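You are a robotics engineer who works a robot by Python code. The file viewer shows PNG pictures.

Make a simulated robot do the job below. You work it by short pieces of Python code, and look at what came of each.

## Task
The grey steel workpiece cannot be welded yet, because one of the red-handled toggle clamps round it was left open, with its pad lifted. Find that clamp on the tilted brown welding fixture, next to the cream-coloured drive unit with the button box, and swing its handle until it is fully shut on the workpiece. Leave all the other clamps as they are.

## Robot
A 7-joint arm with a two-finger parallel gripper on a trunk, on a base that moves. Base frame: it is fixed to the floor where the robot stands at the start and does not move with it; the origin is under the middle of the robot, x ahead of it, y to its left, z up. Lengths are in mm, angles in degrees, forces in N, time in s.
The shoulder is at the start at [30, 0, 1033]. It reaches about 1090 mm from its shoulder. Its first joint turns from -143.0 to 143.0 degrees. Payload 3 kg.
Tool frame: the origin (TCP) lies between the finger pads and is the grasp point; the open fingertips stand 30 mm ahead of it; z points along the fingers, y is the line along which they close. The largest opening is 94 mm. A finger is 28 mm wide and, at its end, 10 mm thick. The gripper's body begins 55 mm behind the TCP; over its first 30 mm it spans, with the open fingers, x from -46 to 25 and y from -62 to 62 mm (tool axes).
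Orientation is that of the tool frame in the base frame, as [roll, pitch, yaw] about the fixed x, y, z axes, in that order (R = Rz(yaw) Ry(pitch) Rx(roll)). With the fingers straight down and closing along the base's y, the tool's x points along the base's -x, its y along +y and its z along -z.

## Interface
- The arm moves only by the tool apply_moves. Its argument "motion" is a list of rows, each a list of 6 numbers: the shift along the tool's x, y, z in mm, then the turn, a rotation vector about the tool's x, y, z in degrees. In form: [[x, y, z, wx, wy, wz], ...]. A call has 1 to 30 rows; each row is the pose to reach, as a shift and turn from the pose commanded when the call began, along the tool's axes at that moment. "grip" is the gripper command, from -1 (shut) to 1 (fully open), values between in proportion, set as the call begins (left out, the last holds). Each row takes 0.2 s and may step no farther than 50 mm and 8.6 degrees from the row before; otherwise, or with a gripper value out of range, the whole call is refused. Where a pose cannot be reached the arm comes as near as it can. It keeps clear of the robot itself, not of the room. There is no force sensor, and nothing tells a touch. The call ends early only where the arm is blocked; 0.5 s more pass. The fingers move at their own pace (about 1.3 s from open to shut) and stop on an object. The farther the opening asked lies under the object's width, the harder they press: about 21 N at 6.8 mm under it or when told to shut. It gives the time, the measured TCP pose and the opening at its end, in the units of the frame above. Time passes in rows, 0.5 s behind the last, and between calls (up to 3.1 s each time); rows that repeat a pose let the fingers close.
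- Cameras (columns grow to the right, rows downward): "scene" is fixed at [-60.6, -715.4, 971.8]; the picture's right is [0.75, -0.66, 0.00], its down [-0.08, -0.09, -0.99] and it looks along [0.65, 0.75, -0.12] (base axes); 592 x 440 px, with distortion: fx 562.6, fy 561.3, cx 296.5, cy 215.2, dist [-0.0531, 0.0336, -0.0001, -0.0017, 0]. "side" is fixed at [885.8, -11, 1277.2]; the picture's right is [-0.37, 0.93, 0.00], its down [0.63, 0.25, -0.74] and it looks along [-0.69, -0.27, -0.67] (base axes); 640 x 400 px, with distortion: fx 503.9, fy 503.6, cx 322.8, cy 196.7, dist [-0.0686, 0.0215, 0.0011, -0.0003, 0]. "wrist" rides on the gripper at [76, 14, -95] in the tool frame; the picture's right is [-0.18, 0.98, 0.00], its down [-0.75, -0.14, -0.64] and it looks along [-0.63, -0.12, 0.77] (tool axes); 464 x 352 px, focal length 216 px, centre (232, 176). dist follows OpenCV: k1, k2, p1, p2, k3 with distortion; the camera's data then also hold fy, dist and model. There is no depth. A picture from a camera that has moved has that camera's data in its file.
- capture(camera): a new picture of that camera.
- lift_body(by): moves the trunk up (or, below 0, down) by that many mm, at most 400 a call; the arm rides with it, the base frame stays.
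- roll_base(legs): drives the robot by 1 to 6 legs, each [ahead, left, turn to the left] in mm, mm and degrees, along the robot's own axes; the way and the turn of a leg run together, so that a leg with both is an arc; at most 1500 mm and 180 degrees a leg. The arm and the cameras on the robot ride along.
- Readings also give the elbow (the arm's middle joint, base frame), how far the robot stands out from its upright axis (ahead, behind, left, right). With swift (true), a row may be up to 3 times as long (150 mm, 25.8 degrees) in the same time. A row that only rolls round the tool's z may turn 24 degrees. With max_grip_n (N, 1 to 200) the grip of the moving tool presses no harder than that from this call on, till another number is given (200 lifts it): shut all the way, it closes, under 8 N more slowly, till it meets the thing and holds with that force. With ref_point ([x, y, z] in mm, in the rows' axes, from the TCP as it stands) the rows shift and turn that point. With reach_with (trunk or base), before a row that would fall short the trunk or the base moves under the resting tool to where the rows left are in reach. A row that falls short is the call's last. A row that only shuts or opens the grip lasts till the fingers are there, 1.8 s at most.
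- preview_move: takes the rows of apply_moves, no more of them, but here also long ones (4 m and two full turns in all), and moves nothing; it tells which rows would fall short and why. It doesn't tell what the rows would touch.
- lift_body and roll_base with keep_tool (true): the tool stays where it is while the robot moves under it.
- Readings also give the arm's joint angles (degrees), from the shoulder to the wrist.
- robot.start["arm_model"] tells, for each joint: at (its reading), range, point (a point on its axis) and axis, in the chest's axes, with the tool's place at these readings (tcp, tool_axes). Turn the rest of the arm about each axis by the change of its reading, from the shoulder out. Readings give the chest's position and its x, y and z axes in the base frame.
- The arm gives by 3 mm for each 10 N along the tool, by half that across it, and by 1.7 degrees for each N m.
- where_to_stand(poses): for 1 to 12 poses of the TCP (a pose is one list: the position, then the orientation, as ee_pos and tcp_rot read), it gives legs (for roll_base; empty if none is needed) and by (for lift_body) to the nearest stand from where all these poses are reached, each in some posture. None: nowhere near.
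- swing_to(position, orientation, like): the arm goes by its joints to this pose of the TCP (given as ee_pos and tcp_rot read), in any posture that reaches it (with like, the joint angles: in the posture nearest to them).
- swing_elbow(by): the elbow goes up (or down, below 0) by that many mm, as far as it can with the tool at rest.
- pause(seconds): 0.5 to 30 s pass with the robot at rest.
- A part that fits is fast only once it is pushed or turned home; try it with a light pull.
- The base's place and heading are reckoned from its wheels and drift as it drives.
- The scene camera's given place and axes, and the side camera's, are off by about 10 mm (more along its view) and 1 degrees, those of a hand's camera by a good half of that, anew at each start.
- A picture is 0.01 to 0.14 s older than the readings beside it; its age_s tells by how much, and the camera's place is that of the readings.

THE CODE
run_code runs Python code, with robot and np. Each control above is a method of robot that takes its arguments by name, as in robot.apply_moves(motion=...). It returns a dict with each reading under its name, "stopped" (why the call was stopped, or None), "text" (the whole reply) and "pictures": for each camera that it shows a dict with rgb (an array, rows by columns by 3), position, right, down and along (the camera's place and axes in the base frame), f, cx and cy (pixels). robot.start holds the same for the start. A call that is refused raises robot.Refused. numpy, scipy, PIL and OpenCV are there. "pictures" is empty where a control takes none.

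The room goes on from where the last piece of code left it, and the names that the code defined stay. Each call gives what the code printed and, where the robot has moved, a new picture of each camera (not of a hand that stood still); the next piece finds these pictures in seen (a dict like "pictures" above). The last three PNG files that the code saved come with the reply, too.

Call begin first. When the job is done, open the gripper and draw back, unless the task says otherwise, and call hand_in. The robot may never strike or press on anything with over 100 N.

Request:
begin()

```text
The code runs in /workdir/runs/start0.
time_s: 0.0
ee_pos: [421.2, -382.4, 957.8]
tcp_rot: [179.9, -0.1, 179.8]
opening: 93.6
joint angles: [38.4, 16.0, 6.3, 21.7, -11.9, 15.1, -39.4]
elbow: [309.5, -289.5, 1370.9]
trunk travel left (down, up): [-125.0, 265.0]
robot x, y, heading: [2.5, -2.6, -0.1]
stands out: [488.0, 295.0, 270.0, 448.0]
chest position: [2.3, -1.4, 1117.8]
chest axes: [[1.0, 0.0, -0.002], [0.0, 1.0, 0.002], [0.002, -0.002, 1.0]]
at 0 s; pictures: scene, wrist, side
```

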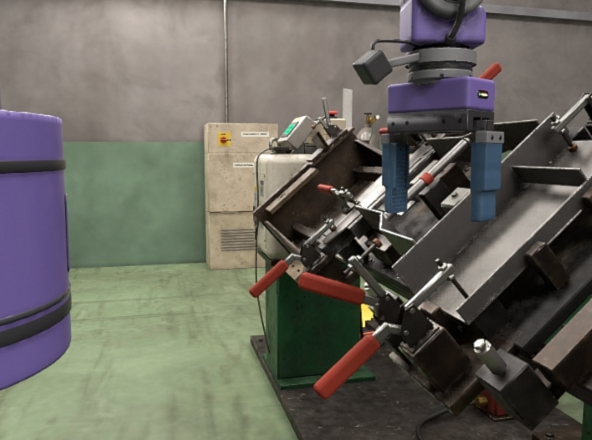

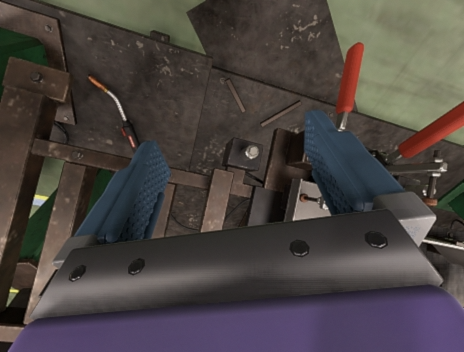

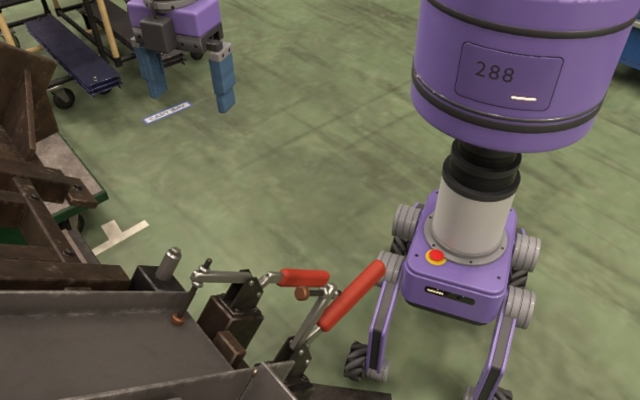

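```python
from PIL import Image
import cv2
print(robot.start.keys())
for k,v in robot.start['pictures'].items():
    print(k,{a:b for a,b in v.items() if a!='rgb'})
print(robot.start['arm_model'])
def up(pic,name,box=None,s=3):
    im=Image.fromarray(pic['rgb'].astype(np.uint8))
    if box: im=im.crop(box)
    im=im.resize((int(im.width*s),int(im.height*s)),Image.BICUBIC); im.save(name)
P=robot.start['pictures']
up(P['scene'],'a.png',(230,160,592,440),4)
up(P['side'],'b.png',(130,220,420,400),4)
up(P['wrist'],'c.png',None,3)
```

```text
dict_keys(['stopped', 'text', 'time_s', 'ee_pos', 'tcp_rot', 'opening', 'joint angles', 'elbow', 'trunk travel left (down, up)', 'robot x, y, heading', 'stands out', 'chest position', 'chest axes', 'pictures', 'arm_model'])
scene {'position': array([ -60.6, -715.4,  971.8]), 'right': array([ 0.7532, -0.6578,  0.    ]), 'down': array([-0.0785, -0.0899, -0.9928]), 'along': array([ 0.6531,  0.7478, -0.1194]), 'f': 562.6, 'cx': 296.5, 'cy': 215.2, 'fy': 561.3, 'dist': array([-0.0531,  0.0336, -0.0001, -0.0017,  0.    ]), 'model': 'radial', 'age_s': 0.05}
wrist {'position': array([ 343.5, -368.2, 1053.5]), 'right': array([1.839e-01, 9.829e-01, 5.000e-04]), 'down': array([ 0.7545, -0.1415,  0.6408]), 'along': array([ 0.63  , -0.1174, -0.7676]), 'f': 215.9, 'cx': 232.0, 'cy': 176.0, 'age_s': 0.032}
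side {'position': array([ 885.8,  -11. , 1277.2]), 'right': array([-0.3659,  0.9307,  0.    ]), 'down': array([ 0.6269,  0.2465, -0.7391]), 'along': array([-0.6878, -0.2704, -0.6736]), 'f': 503.9, 'cx': 322.8, 'cy': 196.7, 'fy': 503.6, 'dist': array([-0.0686,  0.0215,  0.0011, -0.0003,  0.    ]), 'model': 'radial', 'age_s': 0.037}
{'at': [38.4, 15.95, 6.31, 21.7, -11.94, 15.06, -39.36], 'range': [[-141.0, 141.0], [-24.0, 37.0], [-36.0, 36.0], [-17.0, 37.0], [-164.0, 164.0], [-39.0, 39.0], [-172.0, 172.0]], 'point': [[27.9, 2.1, -84.1], [70.5, -31.5, 124.5], [144.6, -99.8, 216.0], [305.4, -285.7, 254.8], [342.9, -316.5, 206.9], [417.0, -377.4, 39.6], [417.1, -377.6, -20.4]], 'axis': [[0.002, -0.002, -1.0], [1.8635, 2.351, -0.0011], [1.0547, -0.8367, -1.4791], [2.9315, 2.6574, 0.5872], [0.5504, -0.4521, -0.7019], [1.9029, 2.3193, -0.0017], [0.0029, -0.0031, -1.0]], 'slides': [False, False, False, False, False, False, False], 'tcp': [417.5, -378.0, -155.4], 'tool_axes': [[-1.0, 0.0001, -0.0029], [0.0001, 1.0, -0.0031], [0.0029, -0.0031, -1.0]]}
at 0 s; pictures: a.png, b.png, c.png
```

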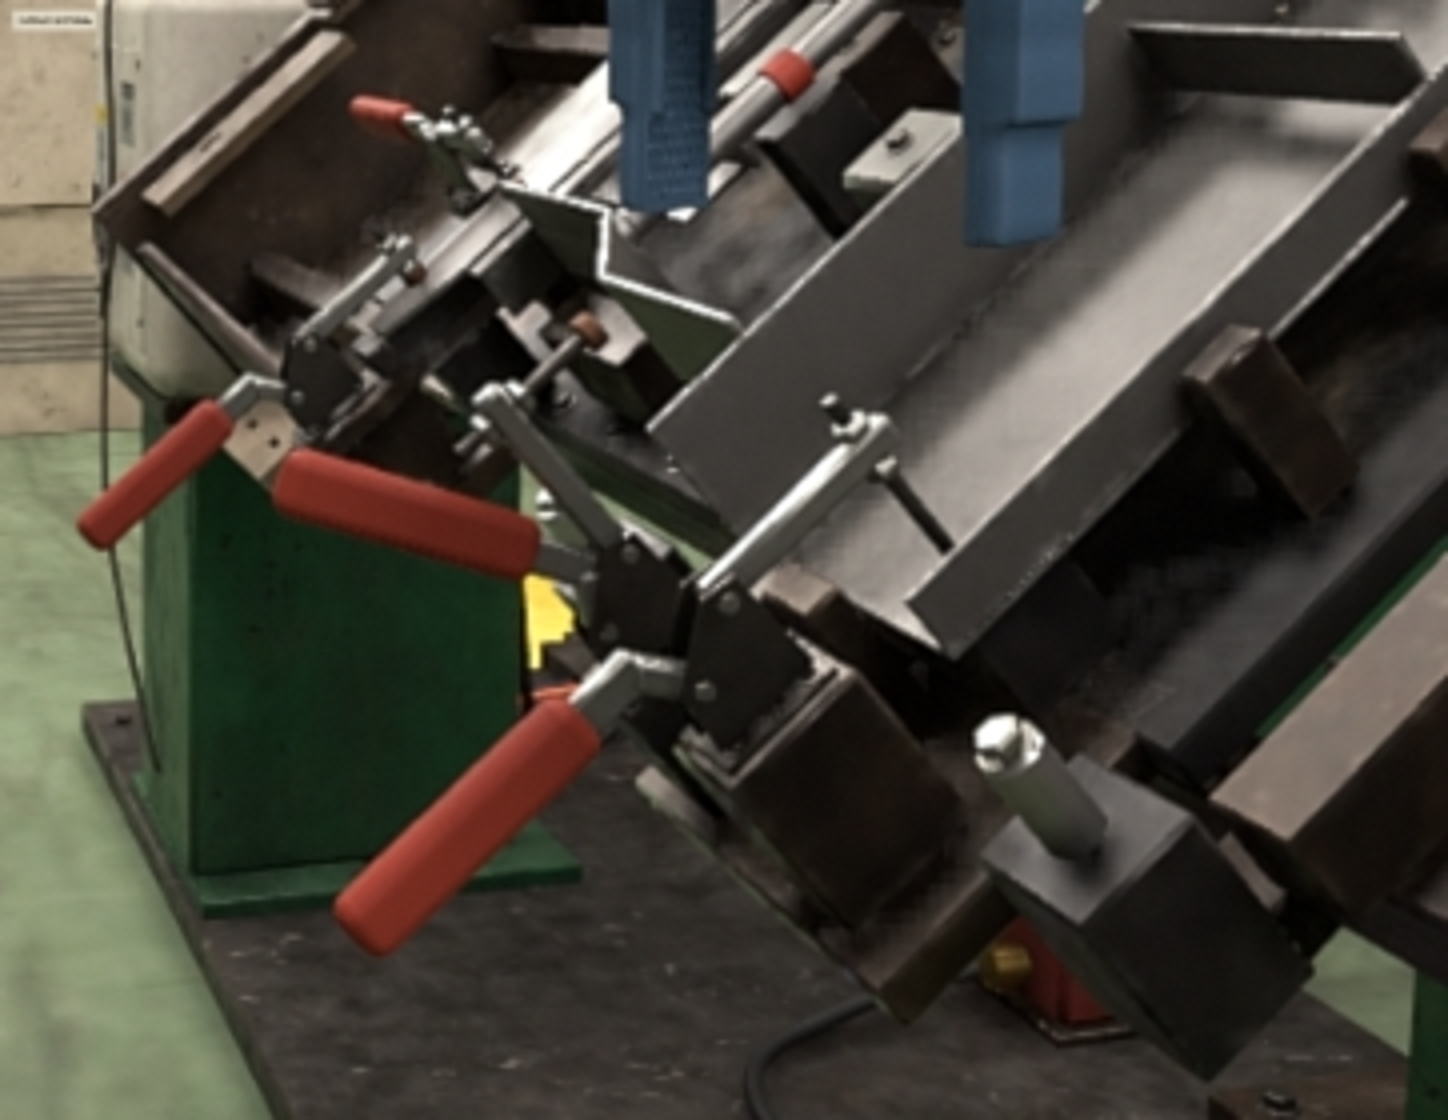

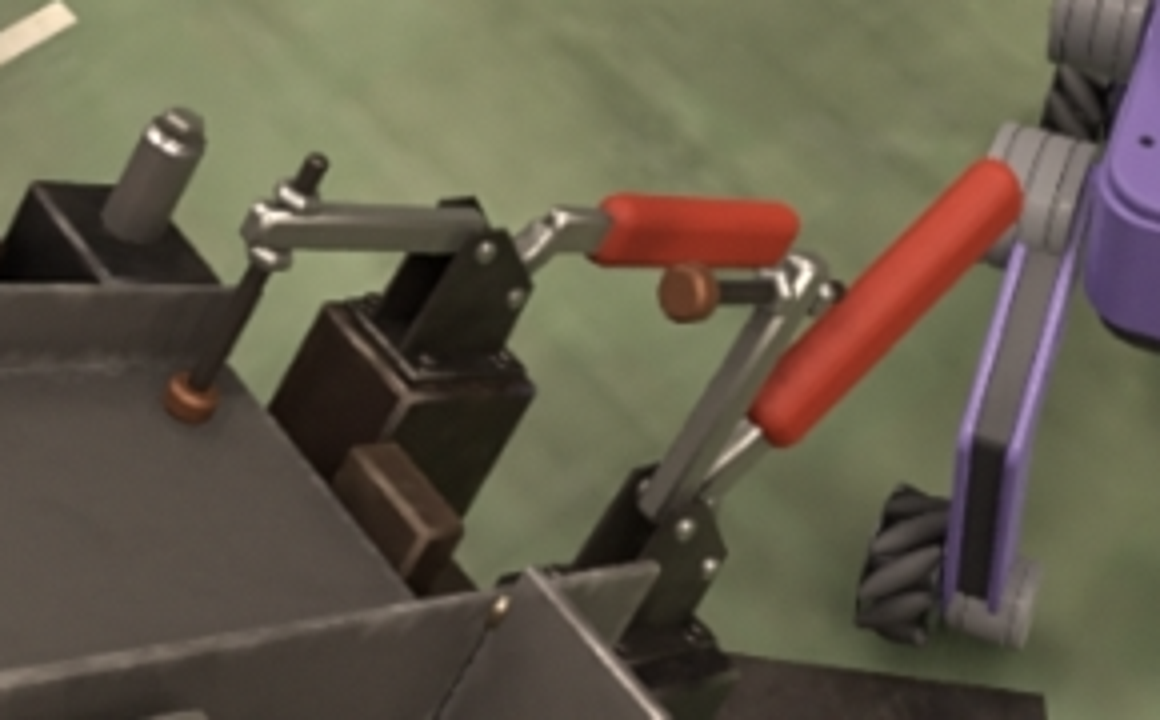

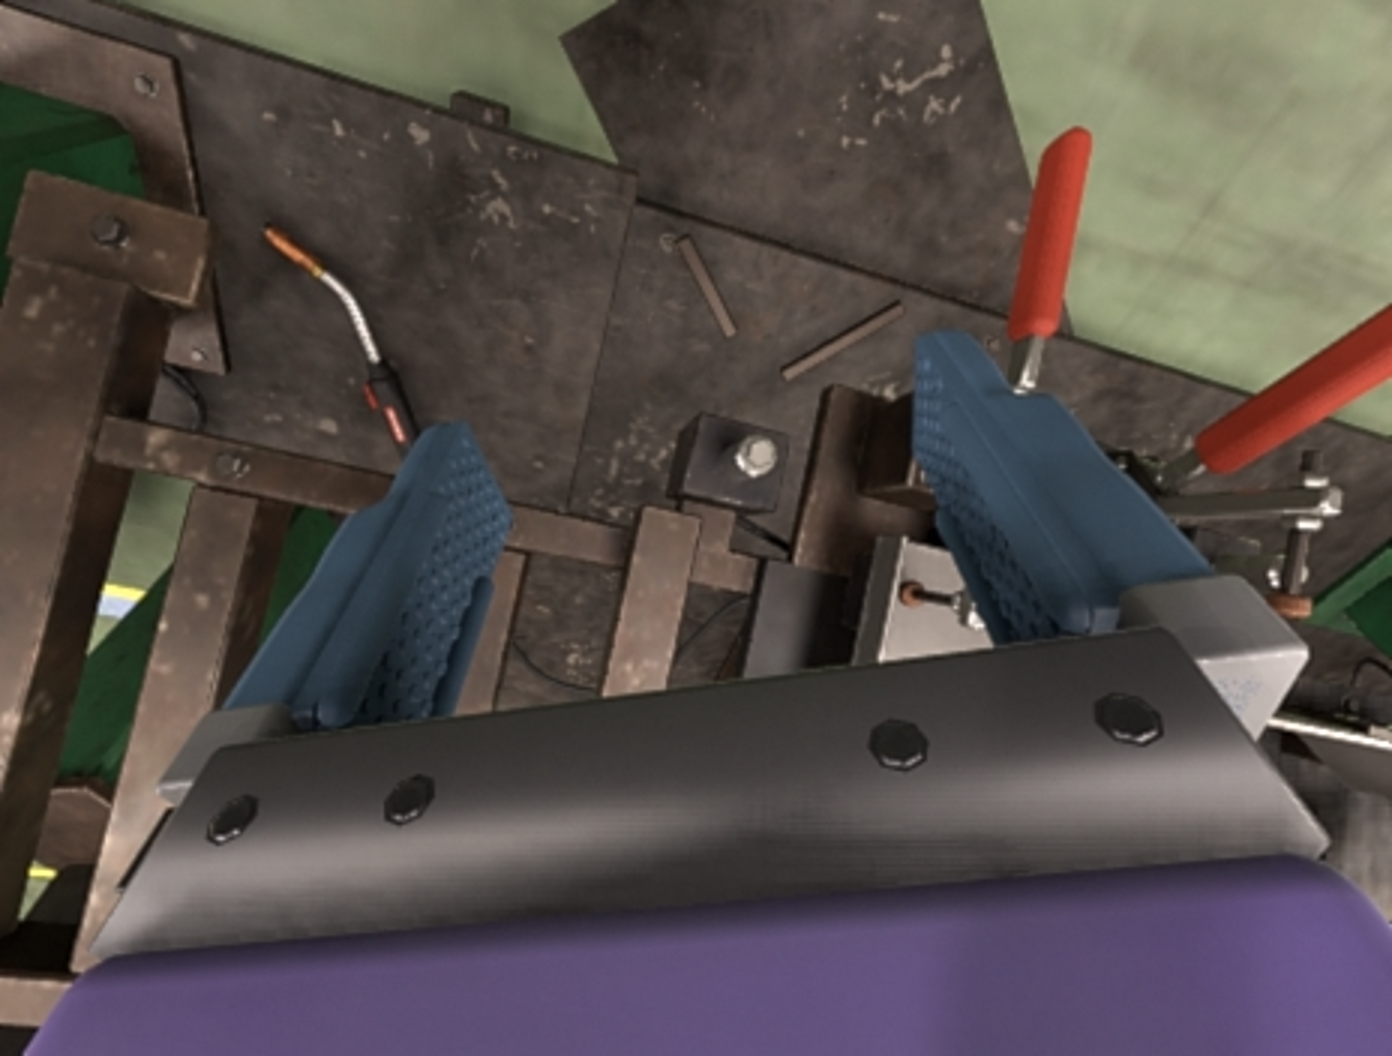

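```python
from scipy.spatial.transform import Rotation as Rot
np.set_printoptions(precision=2,suppress=True,linewidth=150)
def KD(p):
    K=np.array([[p['f'],0,p['cx']],[0,p.get('fy',p['f']),p['cy']],[0,0,1.]])
    return K,np.array(p.get('dist',np.zeros(5)),float)
def ray(p,uv):
    K,D=KD(p)
    x=cv2.undistortPoints(np.array([[uv]],float),K,D)[0,0]
    d=x[0]*p['right']+x[1]*p['down']+p['along']
    return np.array(p['position'],float),d/np.linalg.norm(d)
def proj(p,X):
    K,D=KD(p)
    X=np.atleast_2d(X).astype(float)-p['position']
    C=np.stack([X@p['right'],X@p['down'],X@p['along']],1)
    return cv2.projectPoints(C,np.zeros(3),np.zeros(3),K,D)[0][:,0]
def tri(obs):
    A=np.zeros((3,3));b=np.zeros(3);rs=[]
    for p,uv in obs:
        o,d=ray(p,uv);M=np.eye(3)-np.outer(d,d);A+=M;b+=M@o;rs.append((o,M))
    X=np.linalg.solve(A,b)
    return X,[round(float(np.linalg.norm(M@(X-o))),1) for o,M in rs]
S=lambda u,v:(P['scene'],(u/4+230-.5,v/4+160-.5))
D=lambda u,v:(P['side'],(u/4+130-.5,v/4+220-.5))
W=lambda u,v:(P['wrist'],(u/3-.5,v/3-.5))
pts={
'open tip':[S(280,480),D(1000,172)],
'open hbase':[S(537,552),D(772,428),W(1208,455)],
'open pad':[S(588,328),D(688,292),W(1288,605)],
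'open armend':[S(497,400),D(800,275),W(1325,503)],
'shut tip':[S(355,930),D(795,228),W(1075,135)],
'shut hbase':[S(570,718),D(605,232),W(1033,330)],
'shut pad':[D(190,397),W(912,595)],
'shut armend':[S(875,430),D(265,222)],
'pin top':[S(1005,742),D(178,125),W(757,457)],
}
for k,o in pts.items(): print(k,*tri(o))
```

```text
open tip [ 474.54 -100.73  780.38] [6.3, 6.3]
open hbase [ 576.64 -137.74  752.64] [13.6, 8.4, 11.1]
open pad [ 596.4  -149.56  841.41] [13.8, 5.4, 12.0]
open armend [ 562.57 -131.05  815.07] [14.3, 6.2, 12.1]
shut tip [ 431.82 -186.97  654.54] [11.4, 10.5, 8.3]
shut hbase [ 503.61 -224.77  721.97] [9.6, 6.4, 9.2]
shut pad [ 638.44 -291.98  782.19] [1.8, 1.8]
shut armend [ 590.9  -286.88  810.04] [1.2, 1.2]
pin top [ 534.83 -373.56  747.39] [11.3, 7.2, 11.5]
at 0 s; pictures: none, as the robot has not moved
```

```python
def RR(rpy): return Rot.from_euler('xyz',rpy,degrees=True)
st={'r':robot.start}
def cur():
    r=st['r']; return np.array(r['ee_pos'],float),RR(r['tcp_rot'])
def rows_for(poses,p0=None,R0=None):
    if p0 is None: p0,R0=cur()
    return [list(map(float,np.r_[R0.inv().apply(p-p0),(R0.inv()*R).as_rotvec(degrees=True)])) for p,R in poses]
def interp(p0,R0,p1,R1,step=30,astep=6):
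    rv=(R0.inv()*R1).as_rotvec()
    n=int(max(1,np.ceil(np.linalg.norm(p1-p0)/step),np.ceil(np.degrees(np.linalg.norm(rv))/astep)))
    return [(p0+(p1-p0)*i/n,R0*Rot.from_rotvec(rv*i/n)) for i in range(1,n+1)]
def show(r):
    print({k:r[k] for k in ['stopped','time_s','ee_pos','tcp_rot','opening','joint angles','elbow','chest position'] if k in r})
def goto(p,R=None,step=30,astep=6,preview=False,**kw):
    p0,R0=cur()
    if R is None: R=R0
    rows=rows_for(interp(p0,R0,np.array(p,float),R,step,astep))
    if preview:
        print(robot.preview_move(motion=rows)['text']);return
    r=robot.apply_moves(motion=rows,**kw); st['r']=r; show(r); return r
views=[]
def snap():
    out={}
    for c in ['wrist','scene','side']:
        out[c]=robot.capture(camera=c)['pictures'][c]
    out['pose']=cur()
    views.append(out); return out
views.append(dict(P,pose=cur()))
goto([400,-220,960],RR([180,0,180]),preview=True)
r=goto([400,-220,960],RR([180,0,180]))
print(r['text'],r['pictures'].keys())
v=snap(); up(v['wrist'],'c.png',None,3)
```

```text
every row is in reach
{'stopped': None, 'time_s': 2.5, 'ee_pos': [398.8, -216.9, 959.8], 'tcp_rot': [179.9, -0.1, 179.8], 'opening': 93.6, 'joint angles': [29.7, 11.3, 1.5, 30.0, -5.6, 8.7, -26.4], 'elbow': [320.1, -177.0, 1406.1], 'chest position': [3.3, -1.3, 1117.6]}
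time_s: 2.5
ee_pos: [398.8, -216.9, 959.8]
tcp_rot: [179.9, -0.1, 179.8]
opening: 93.6
joint angles: [29.7, 11.3, 1.5, 30.0, -5.6, 8.7, -26.4]
elbow: [320.1, -177.0, 1406.1]
joints allow a turn about the tool's z of: [240.0, -180.0]
trunk travel left (down, up): [-125.0, 265.0]
robot x, y, heading: [2.5, -2.6, -0.1]
stands out: [463.0, 295.0, 270.0, 279.0]
chest position: [3.3, -1.3, 1117.6]
chest axes: [[1.0, 0.0, -0.0019], [0.0, 1.0, 0.001], [0.0019, -0.001, 1.0]] dict_keys([])
at 2 s; pictures: scene, wrist, side, c.png
```

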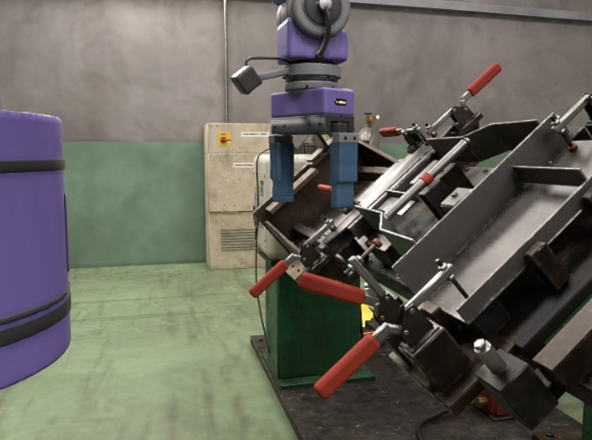

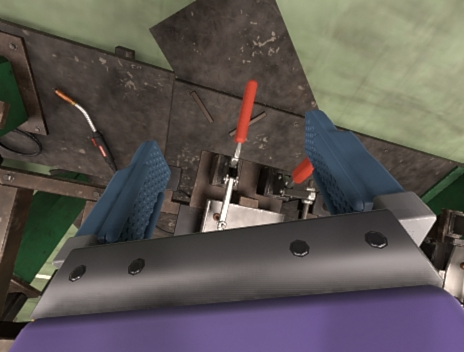

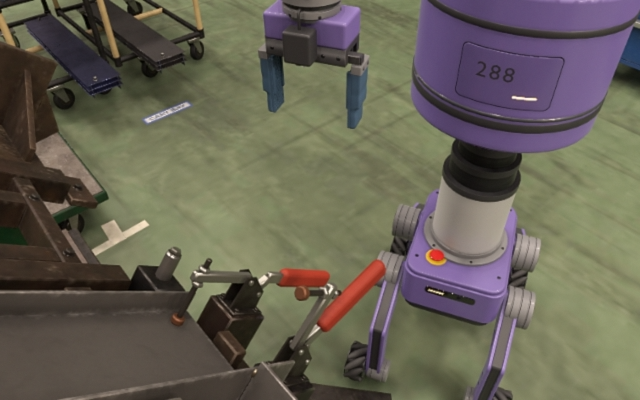

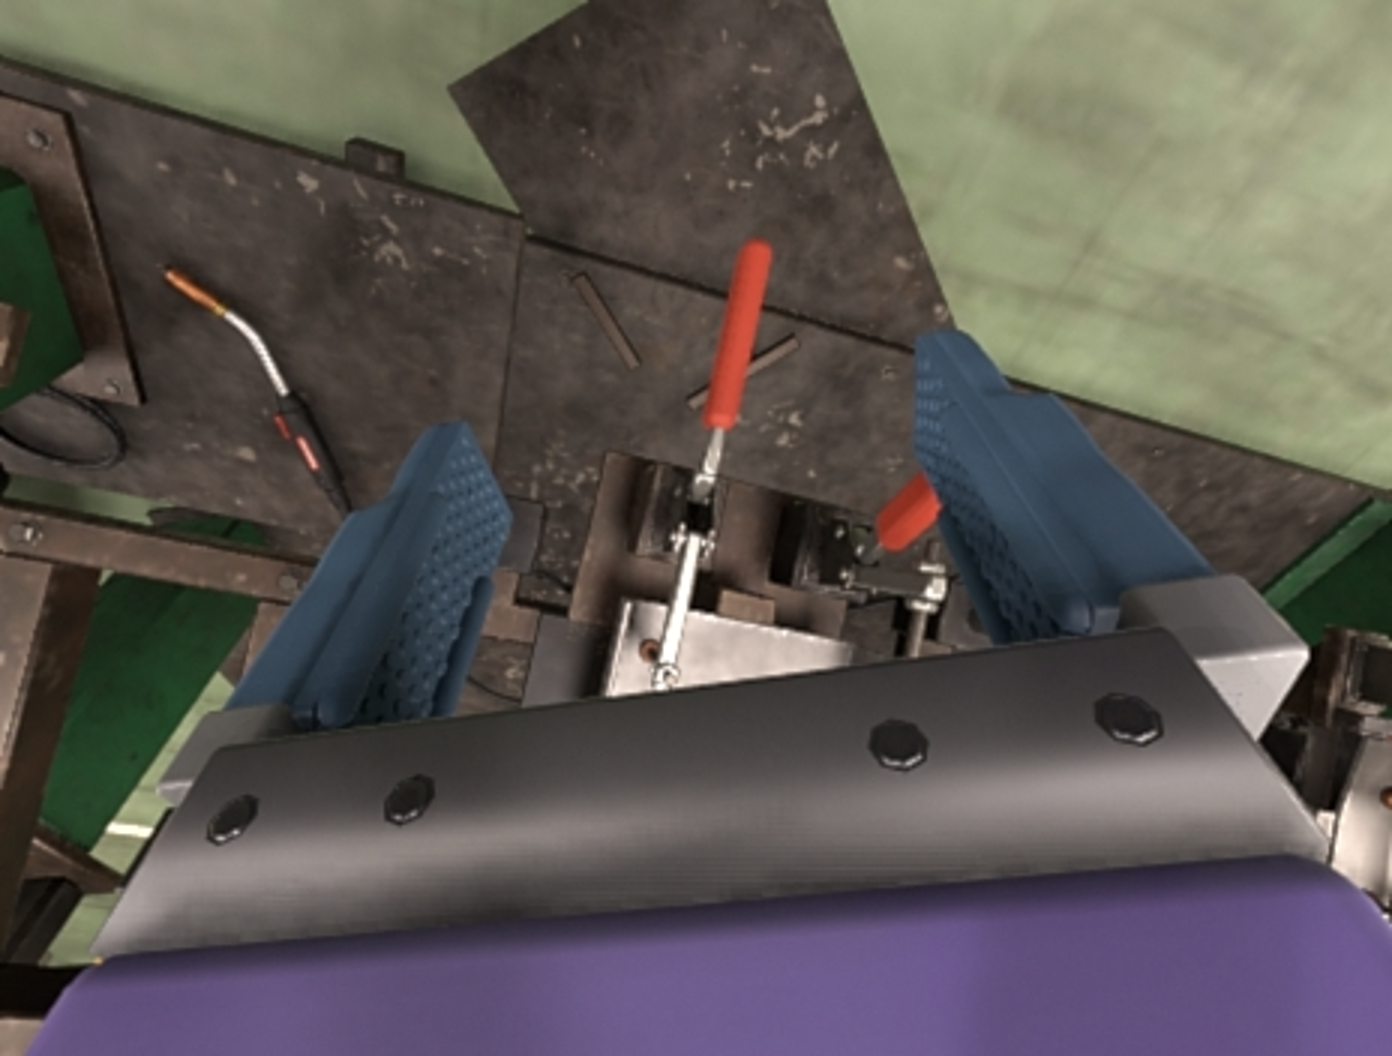

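```python
def toolR(yaw,tilt,roll=0):
    u=np.array([np.cos(np.radians(yaw)),np.sin(np.radians(yaw)),0]);a=np.array([-u[1],u[0],0])
    z=np.cos(np.radians(tilt))*np.array([0,0,-1.])+np.sin(np.radians(tilt))*u
    return Rot.from_matrix(np.stack([np.cross(a,z),a,z],1))*Rot.from_euler('z',roll,degrees=True)
goto([470,-110,920],toolR(-25,25),preview=True)
r=goto([470,-110,920],toolR(-25,25))
v=snap(); up(v['wrist'],'c.png',None,3)
```

```text
every row is in reach
{'stopped': None, 'time_s': 4.7, 'ee_pos': [469.6, -111.1, 919.4], 'tcp_rot': [-179.8, 25.2, 155.3], 'opening': 93.6, 'joint angles': [10.6, 12.1, 0.5, 35.5, 16.8, -7.9, -3.4], 'elbow': [357.7, -63.8, 1358.5], 'chest position': [2.3, 0.2, 1117.9]}
at 5 s; pictures: scene, wrist, side, c.png
```

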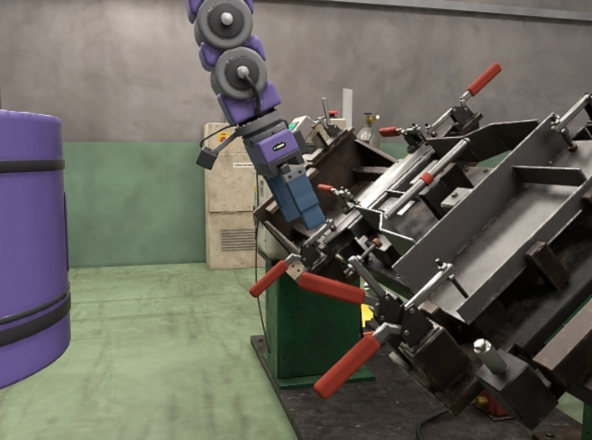

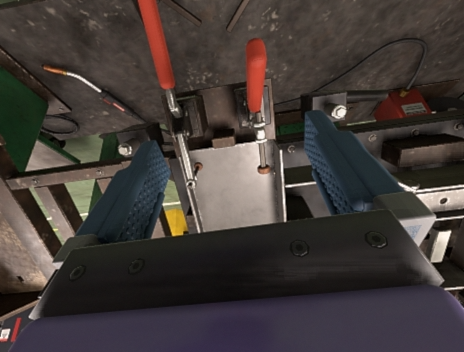

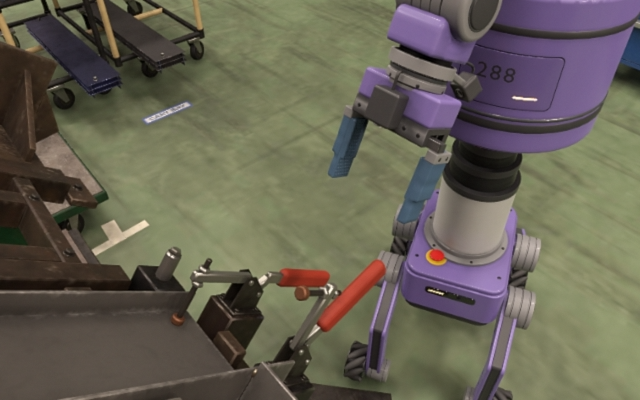

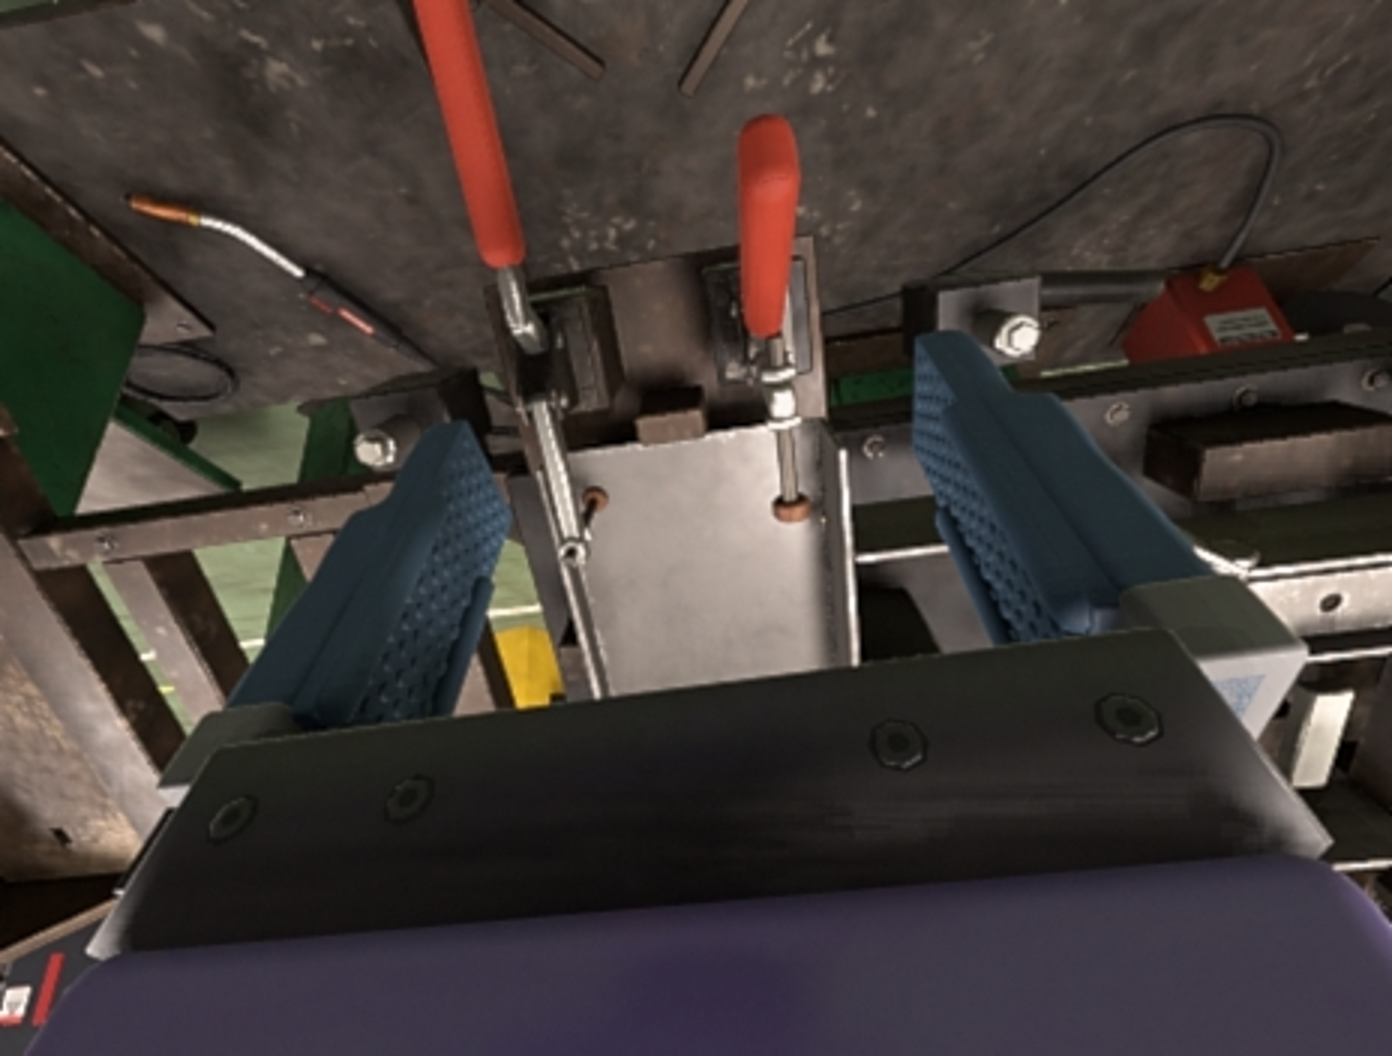

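```python
Rv=toolR(-75,35)
goto([530,-10,880],Rv,preview=True)
```

```text
every row is in reach
at 5 s; pictures: scene, wrist, side
```

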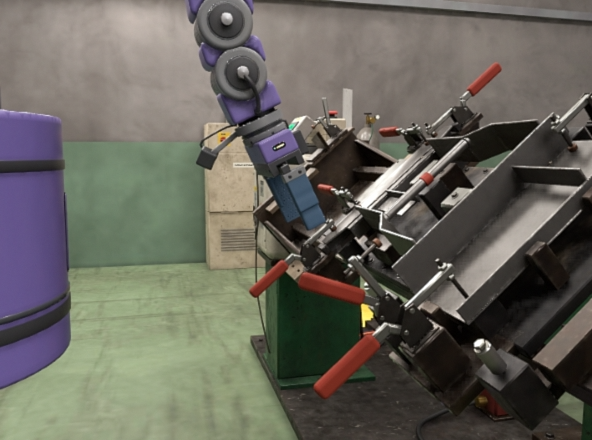

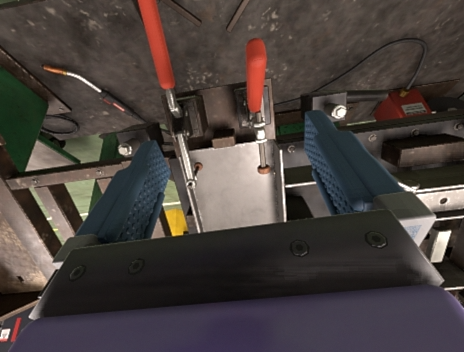

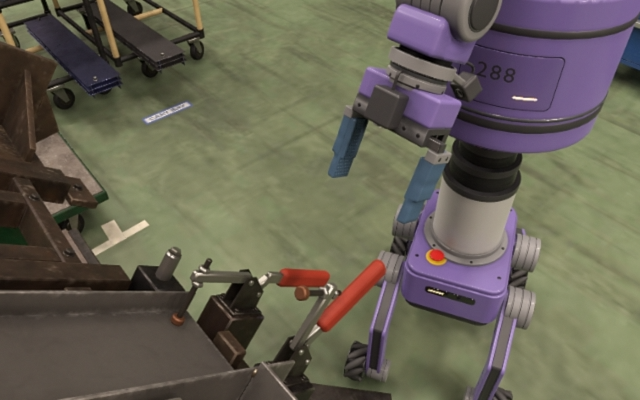

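```python
r=goto([530,-10,880],Rv)
v=snap(); up(v['wrist'],'c.png',None,3)
```

```text
{'stopped': None, 'time_s': 7.7, 'ee_pos': [529.4, -9.8, 883.0], 'tcp_rot': [-179.9, 35.1, 105.3], 'opening': 93.6, 'joint angles': [13.4, 16.8, -36.6, 22.4, 14.5, 12.2, 109.3], 'elbow': [363.0, 163.2, 1261.5], 'chest position': [3.2, 1.2, 1126.2]}
at 8 s; pictures: scene, wrist, side, c.png
```

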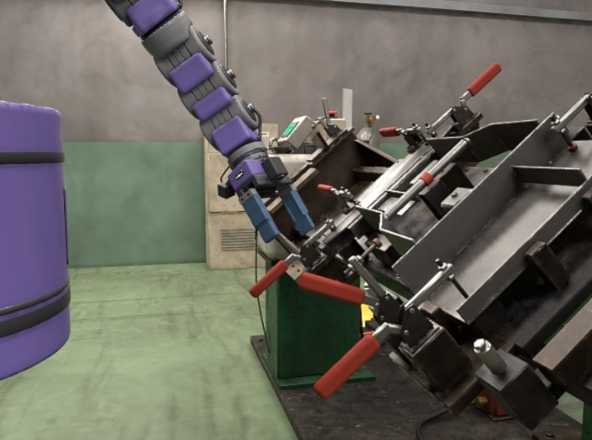

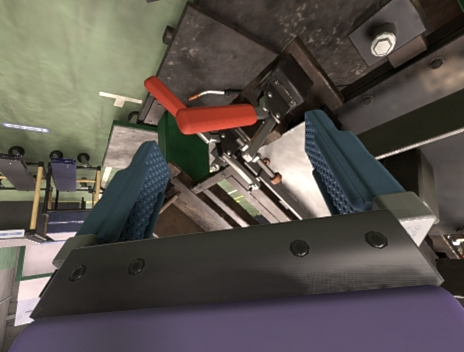

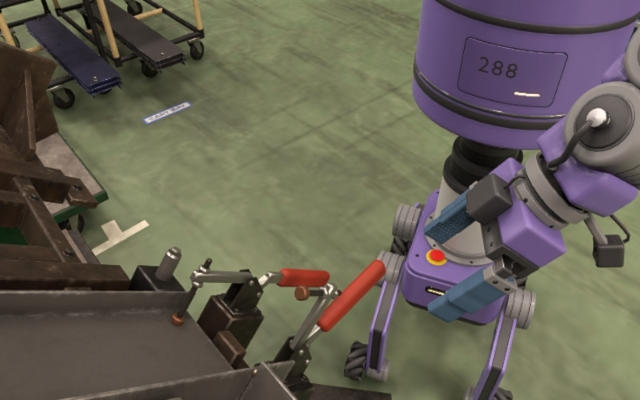

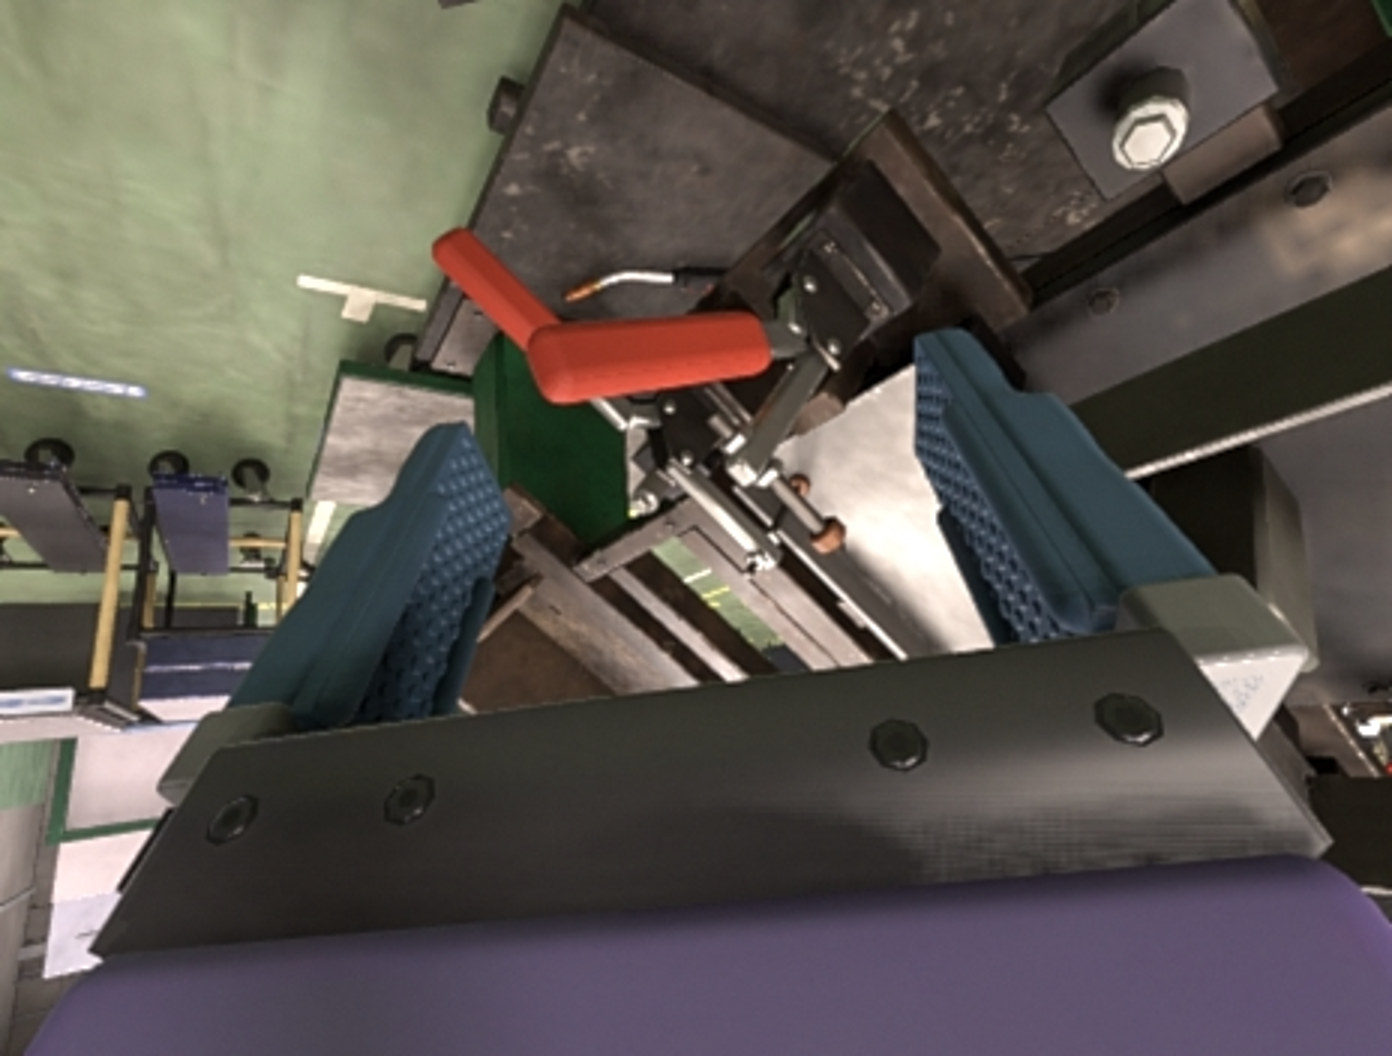

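```python
from PIL import ImageDraw
def zoom(pic,box,s,name,pts=None,gamma=0.7):
    a=(255*(pic['rgb']/255.)**gamma).astype(np.uint8)
    im=Image.fromarray(a).crop(box); im=im.resize((im.width*s,im.height*s),Image.BICUBIC)
    d=ImageDraw.Draw(im)
    for x in range((box[0]//10+1)*10,box[2],10):
        X=(x-box[0]+.5)*s; d.line([X,0,X,8],fill='yellow'); d.text((X+2,8),str(x),fill='yellow')
    for y in range((box[1]//10+1)*10,box[3],10):
        Y=(y-box[1]+.5)*s; d.line([0,Y,8,Y],fill='yellow'); d.text((10,Y-4),str(y),fill='yellow')
    if pts is not None:
        for u,v_ in pts:
            X=(u-box[0]+.5)*s;Y=(v_-box[1]+.5)*s; d.ellipse([X-3,Y-3,X+3,Y+3],outline='cyan')
    im.save(name)
zoom(views[3]['wrist'],(135,60,305,200),8,'a.png')
zoom(views[3]['scene'],(290,230,470,410),8,'b.png')
zoom(views[3]['side'],(160,240,400,400),6,'c.png')
```

```text
at 8 s; pictures: a.png, b.png, c.png
```

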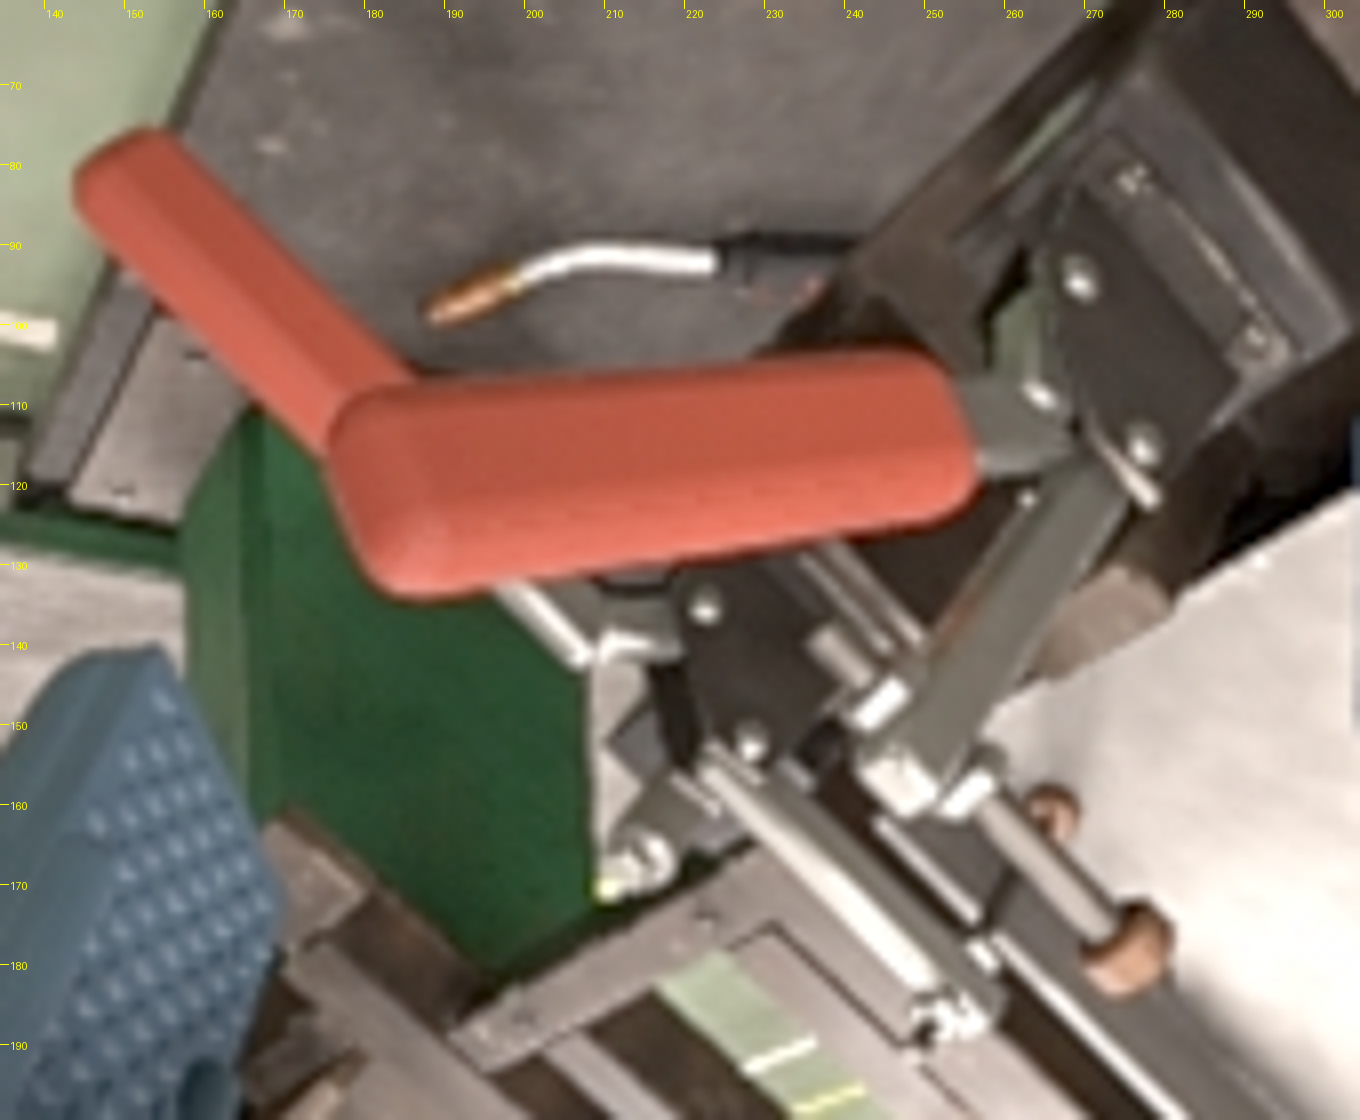

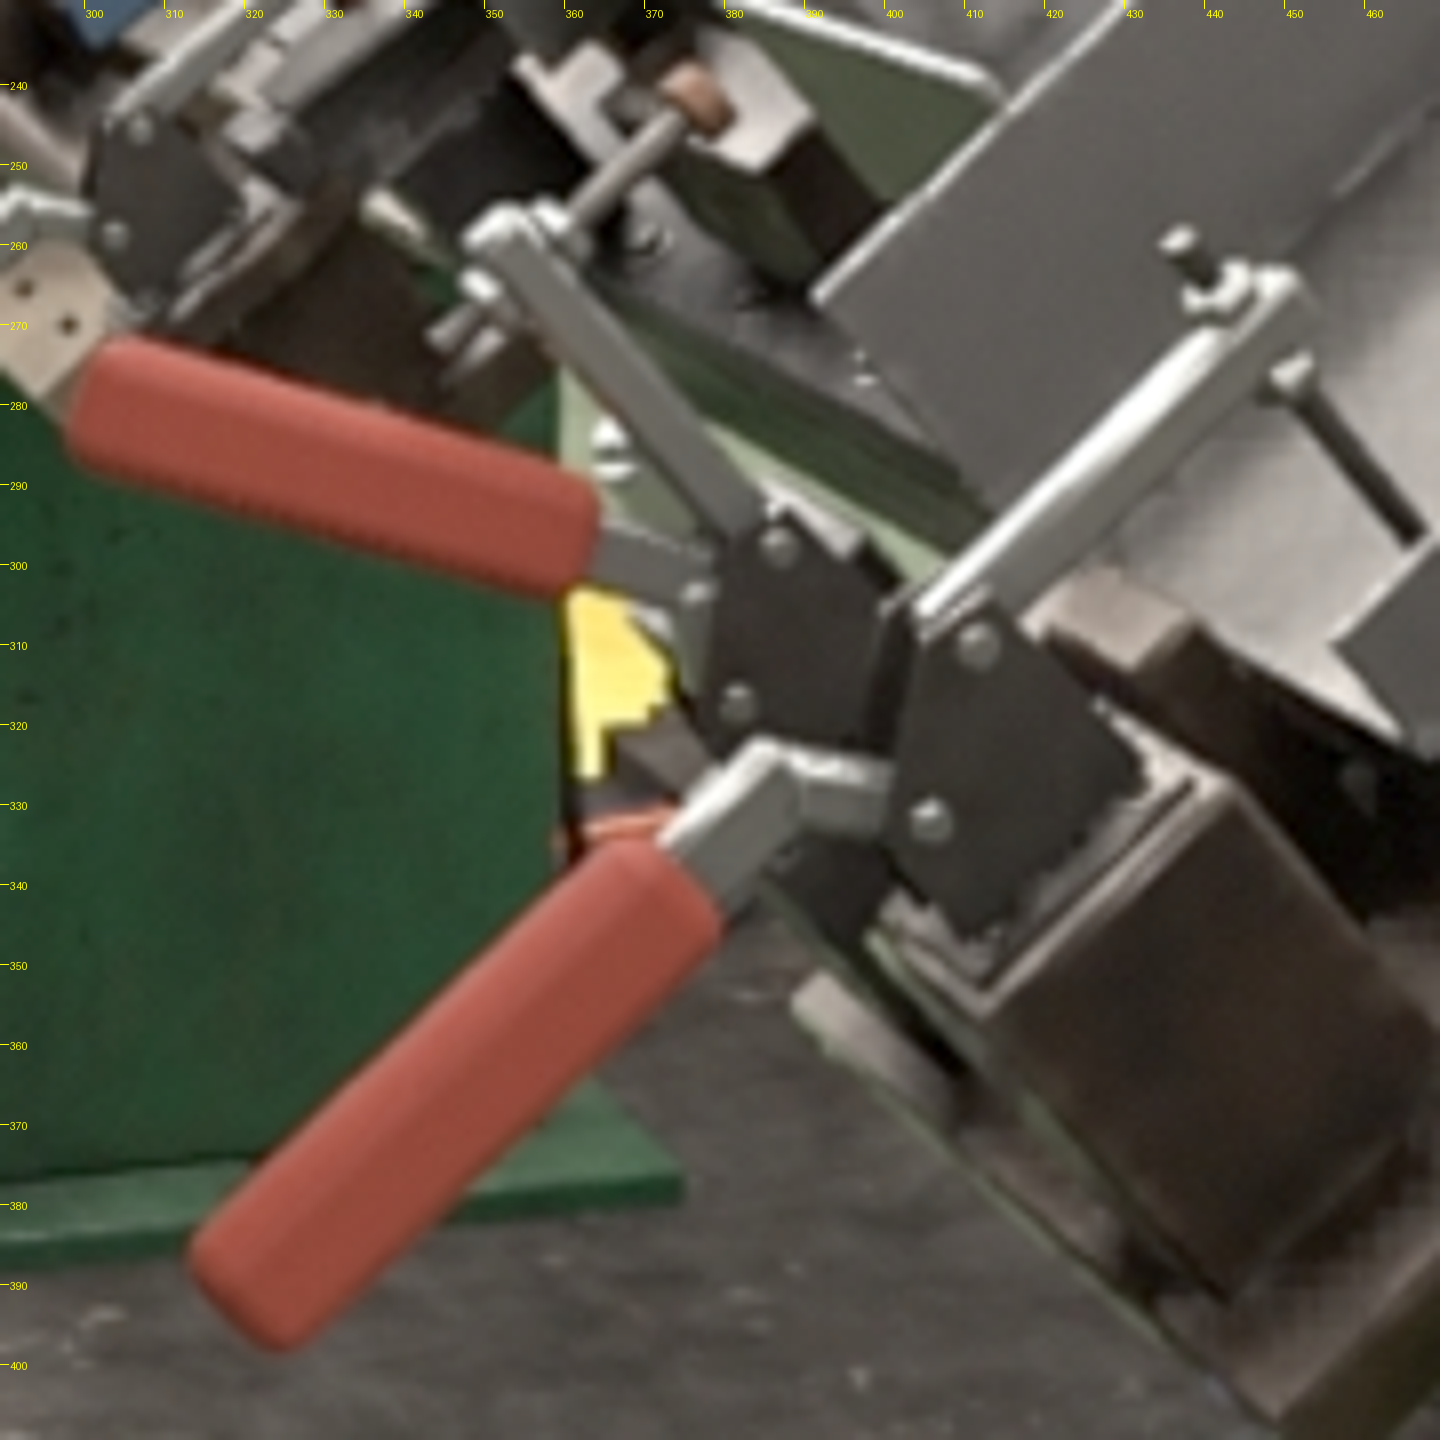

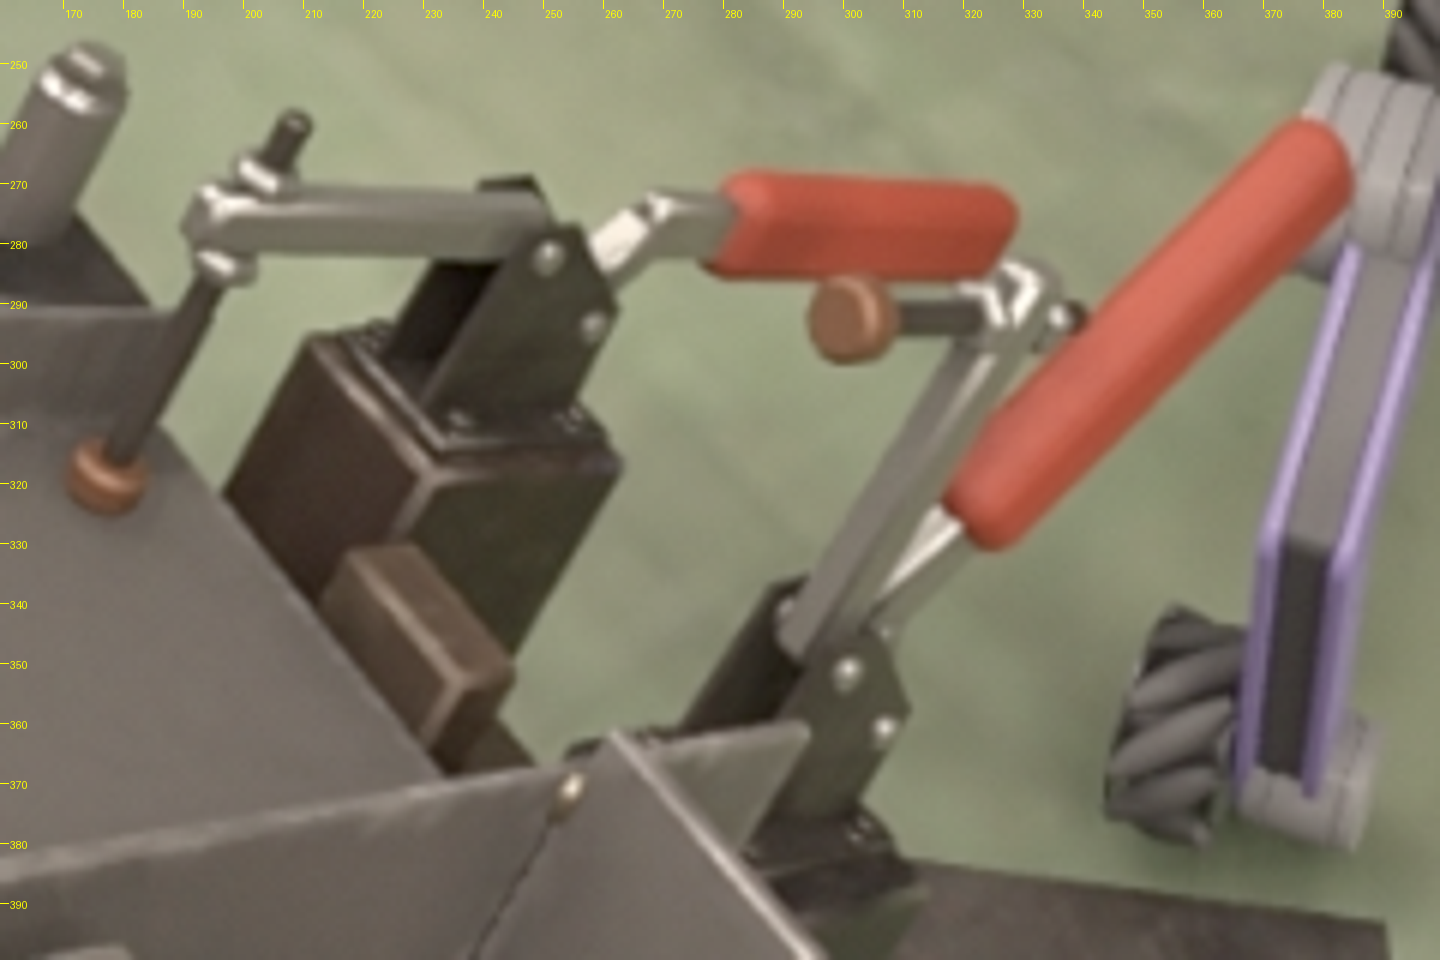

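```python
def tips(v):
    p,R=v['pose']; return np.array([p+R.apply([sx*12,sy*51.8,30]) for sy in (-1,1) for sx in(-1,1)])
for cam,name in (('scene','a.png'),('side','b.png')):
    ims=[]
    for v in views:
        uv=proj(v[cam],tips(v)); c=uv.mean(0).astype(int)
        box=(c[0]-70,c[1]-50,c[0]+70,c[1]+40); print(cam,box,uv.ravel())
        zoom(v[cam],box,5,'t.png',uv,1.0); ims.append(np.array(Image.open('t.png')))
    Image.fromarray(np.vstack([np.hstack(ims[:2]),np.hstack(ims[2:])])).save(name)
v=views[3]
zoom(v['wrist'],(120,90,360,240),5,'c.png',proj(v['wrist'],np.array([v['pose'][0]+v['pose'][1].apply([sx*12,sy*y,30]) for sy in (-1,1) for sx in(-1,1) for y in (46.8,56.8)])))
import os; os.remove('t.png')
```

```text
scene (np.int64(370), np.int64(141), np.int64(510), np.int64(231)) [490.34 194.23 476.91 195.55 404.83 188.14 390.76 189.14]
scene (np.int64(243), np.int64(132), np.int64(383), np.int64(222)) [349.53 184.56 334.71 185.42 291.19 180.45 276.68 181.14]
scene (np.int64(236), np.int64(153), np.int64(376), np.int64(243)) [325.28 202.67 310.04 210.63 302.99 196.6  289.37 203.6 ]
scene (np.int64(222), np.int64(167), np.int64(362), np.int64(257)) [279.7  217.01 269.48 224.89 315.05 210.87 305.29 218.14]
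side (np.int64(119), np.int64(52), np.int64(259), np.int64(142)) [150.75  98.93 161.38  90.19 218.31 114.21 227.8  104.68]
side (np.int64(242), np.int64(67), np.int64(382), np.int64(157)) [270.26 113.44 278.48 103.9  348.14 130.79 354.65 120.35]
side (np.int64(298), np.int64(152), np.int64(438), np.int64(242)) [328.13 180.16 341.06 178.5  396.72 226.57 408.64 223.21]
side (np.int64(361), np.int64(230), np.int64(501), np.int64(320)) [421.26 236.48 437.   246.13 424.73 314.09 442.73 323.83]
at 8 s; pictures: a.png, b.png, c.png
```

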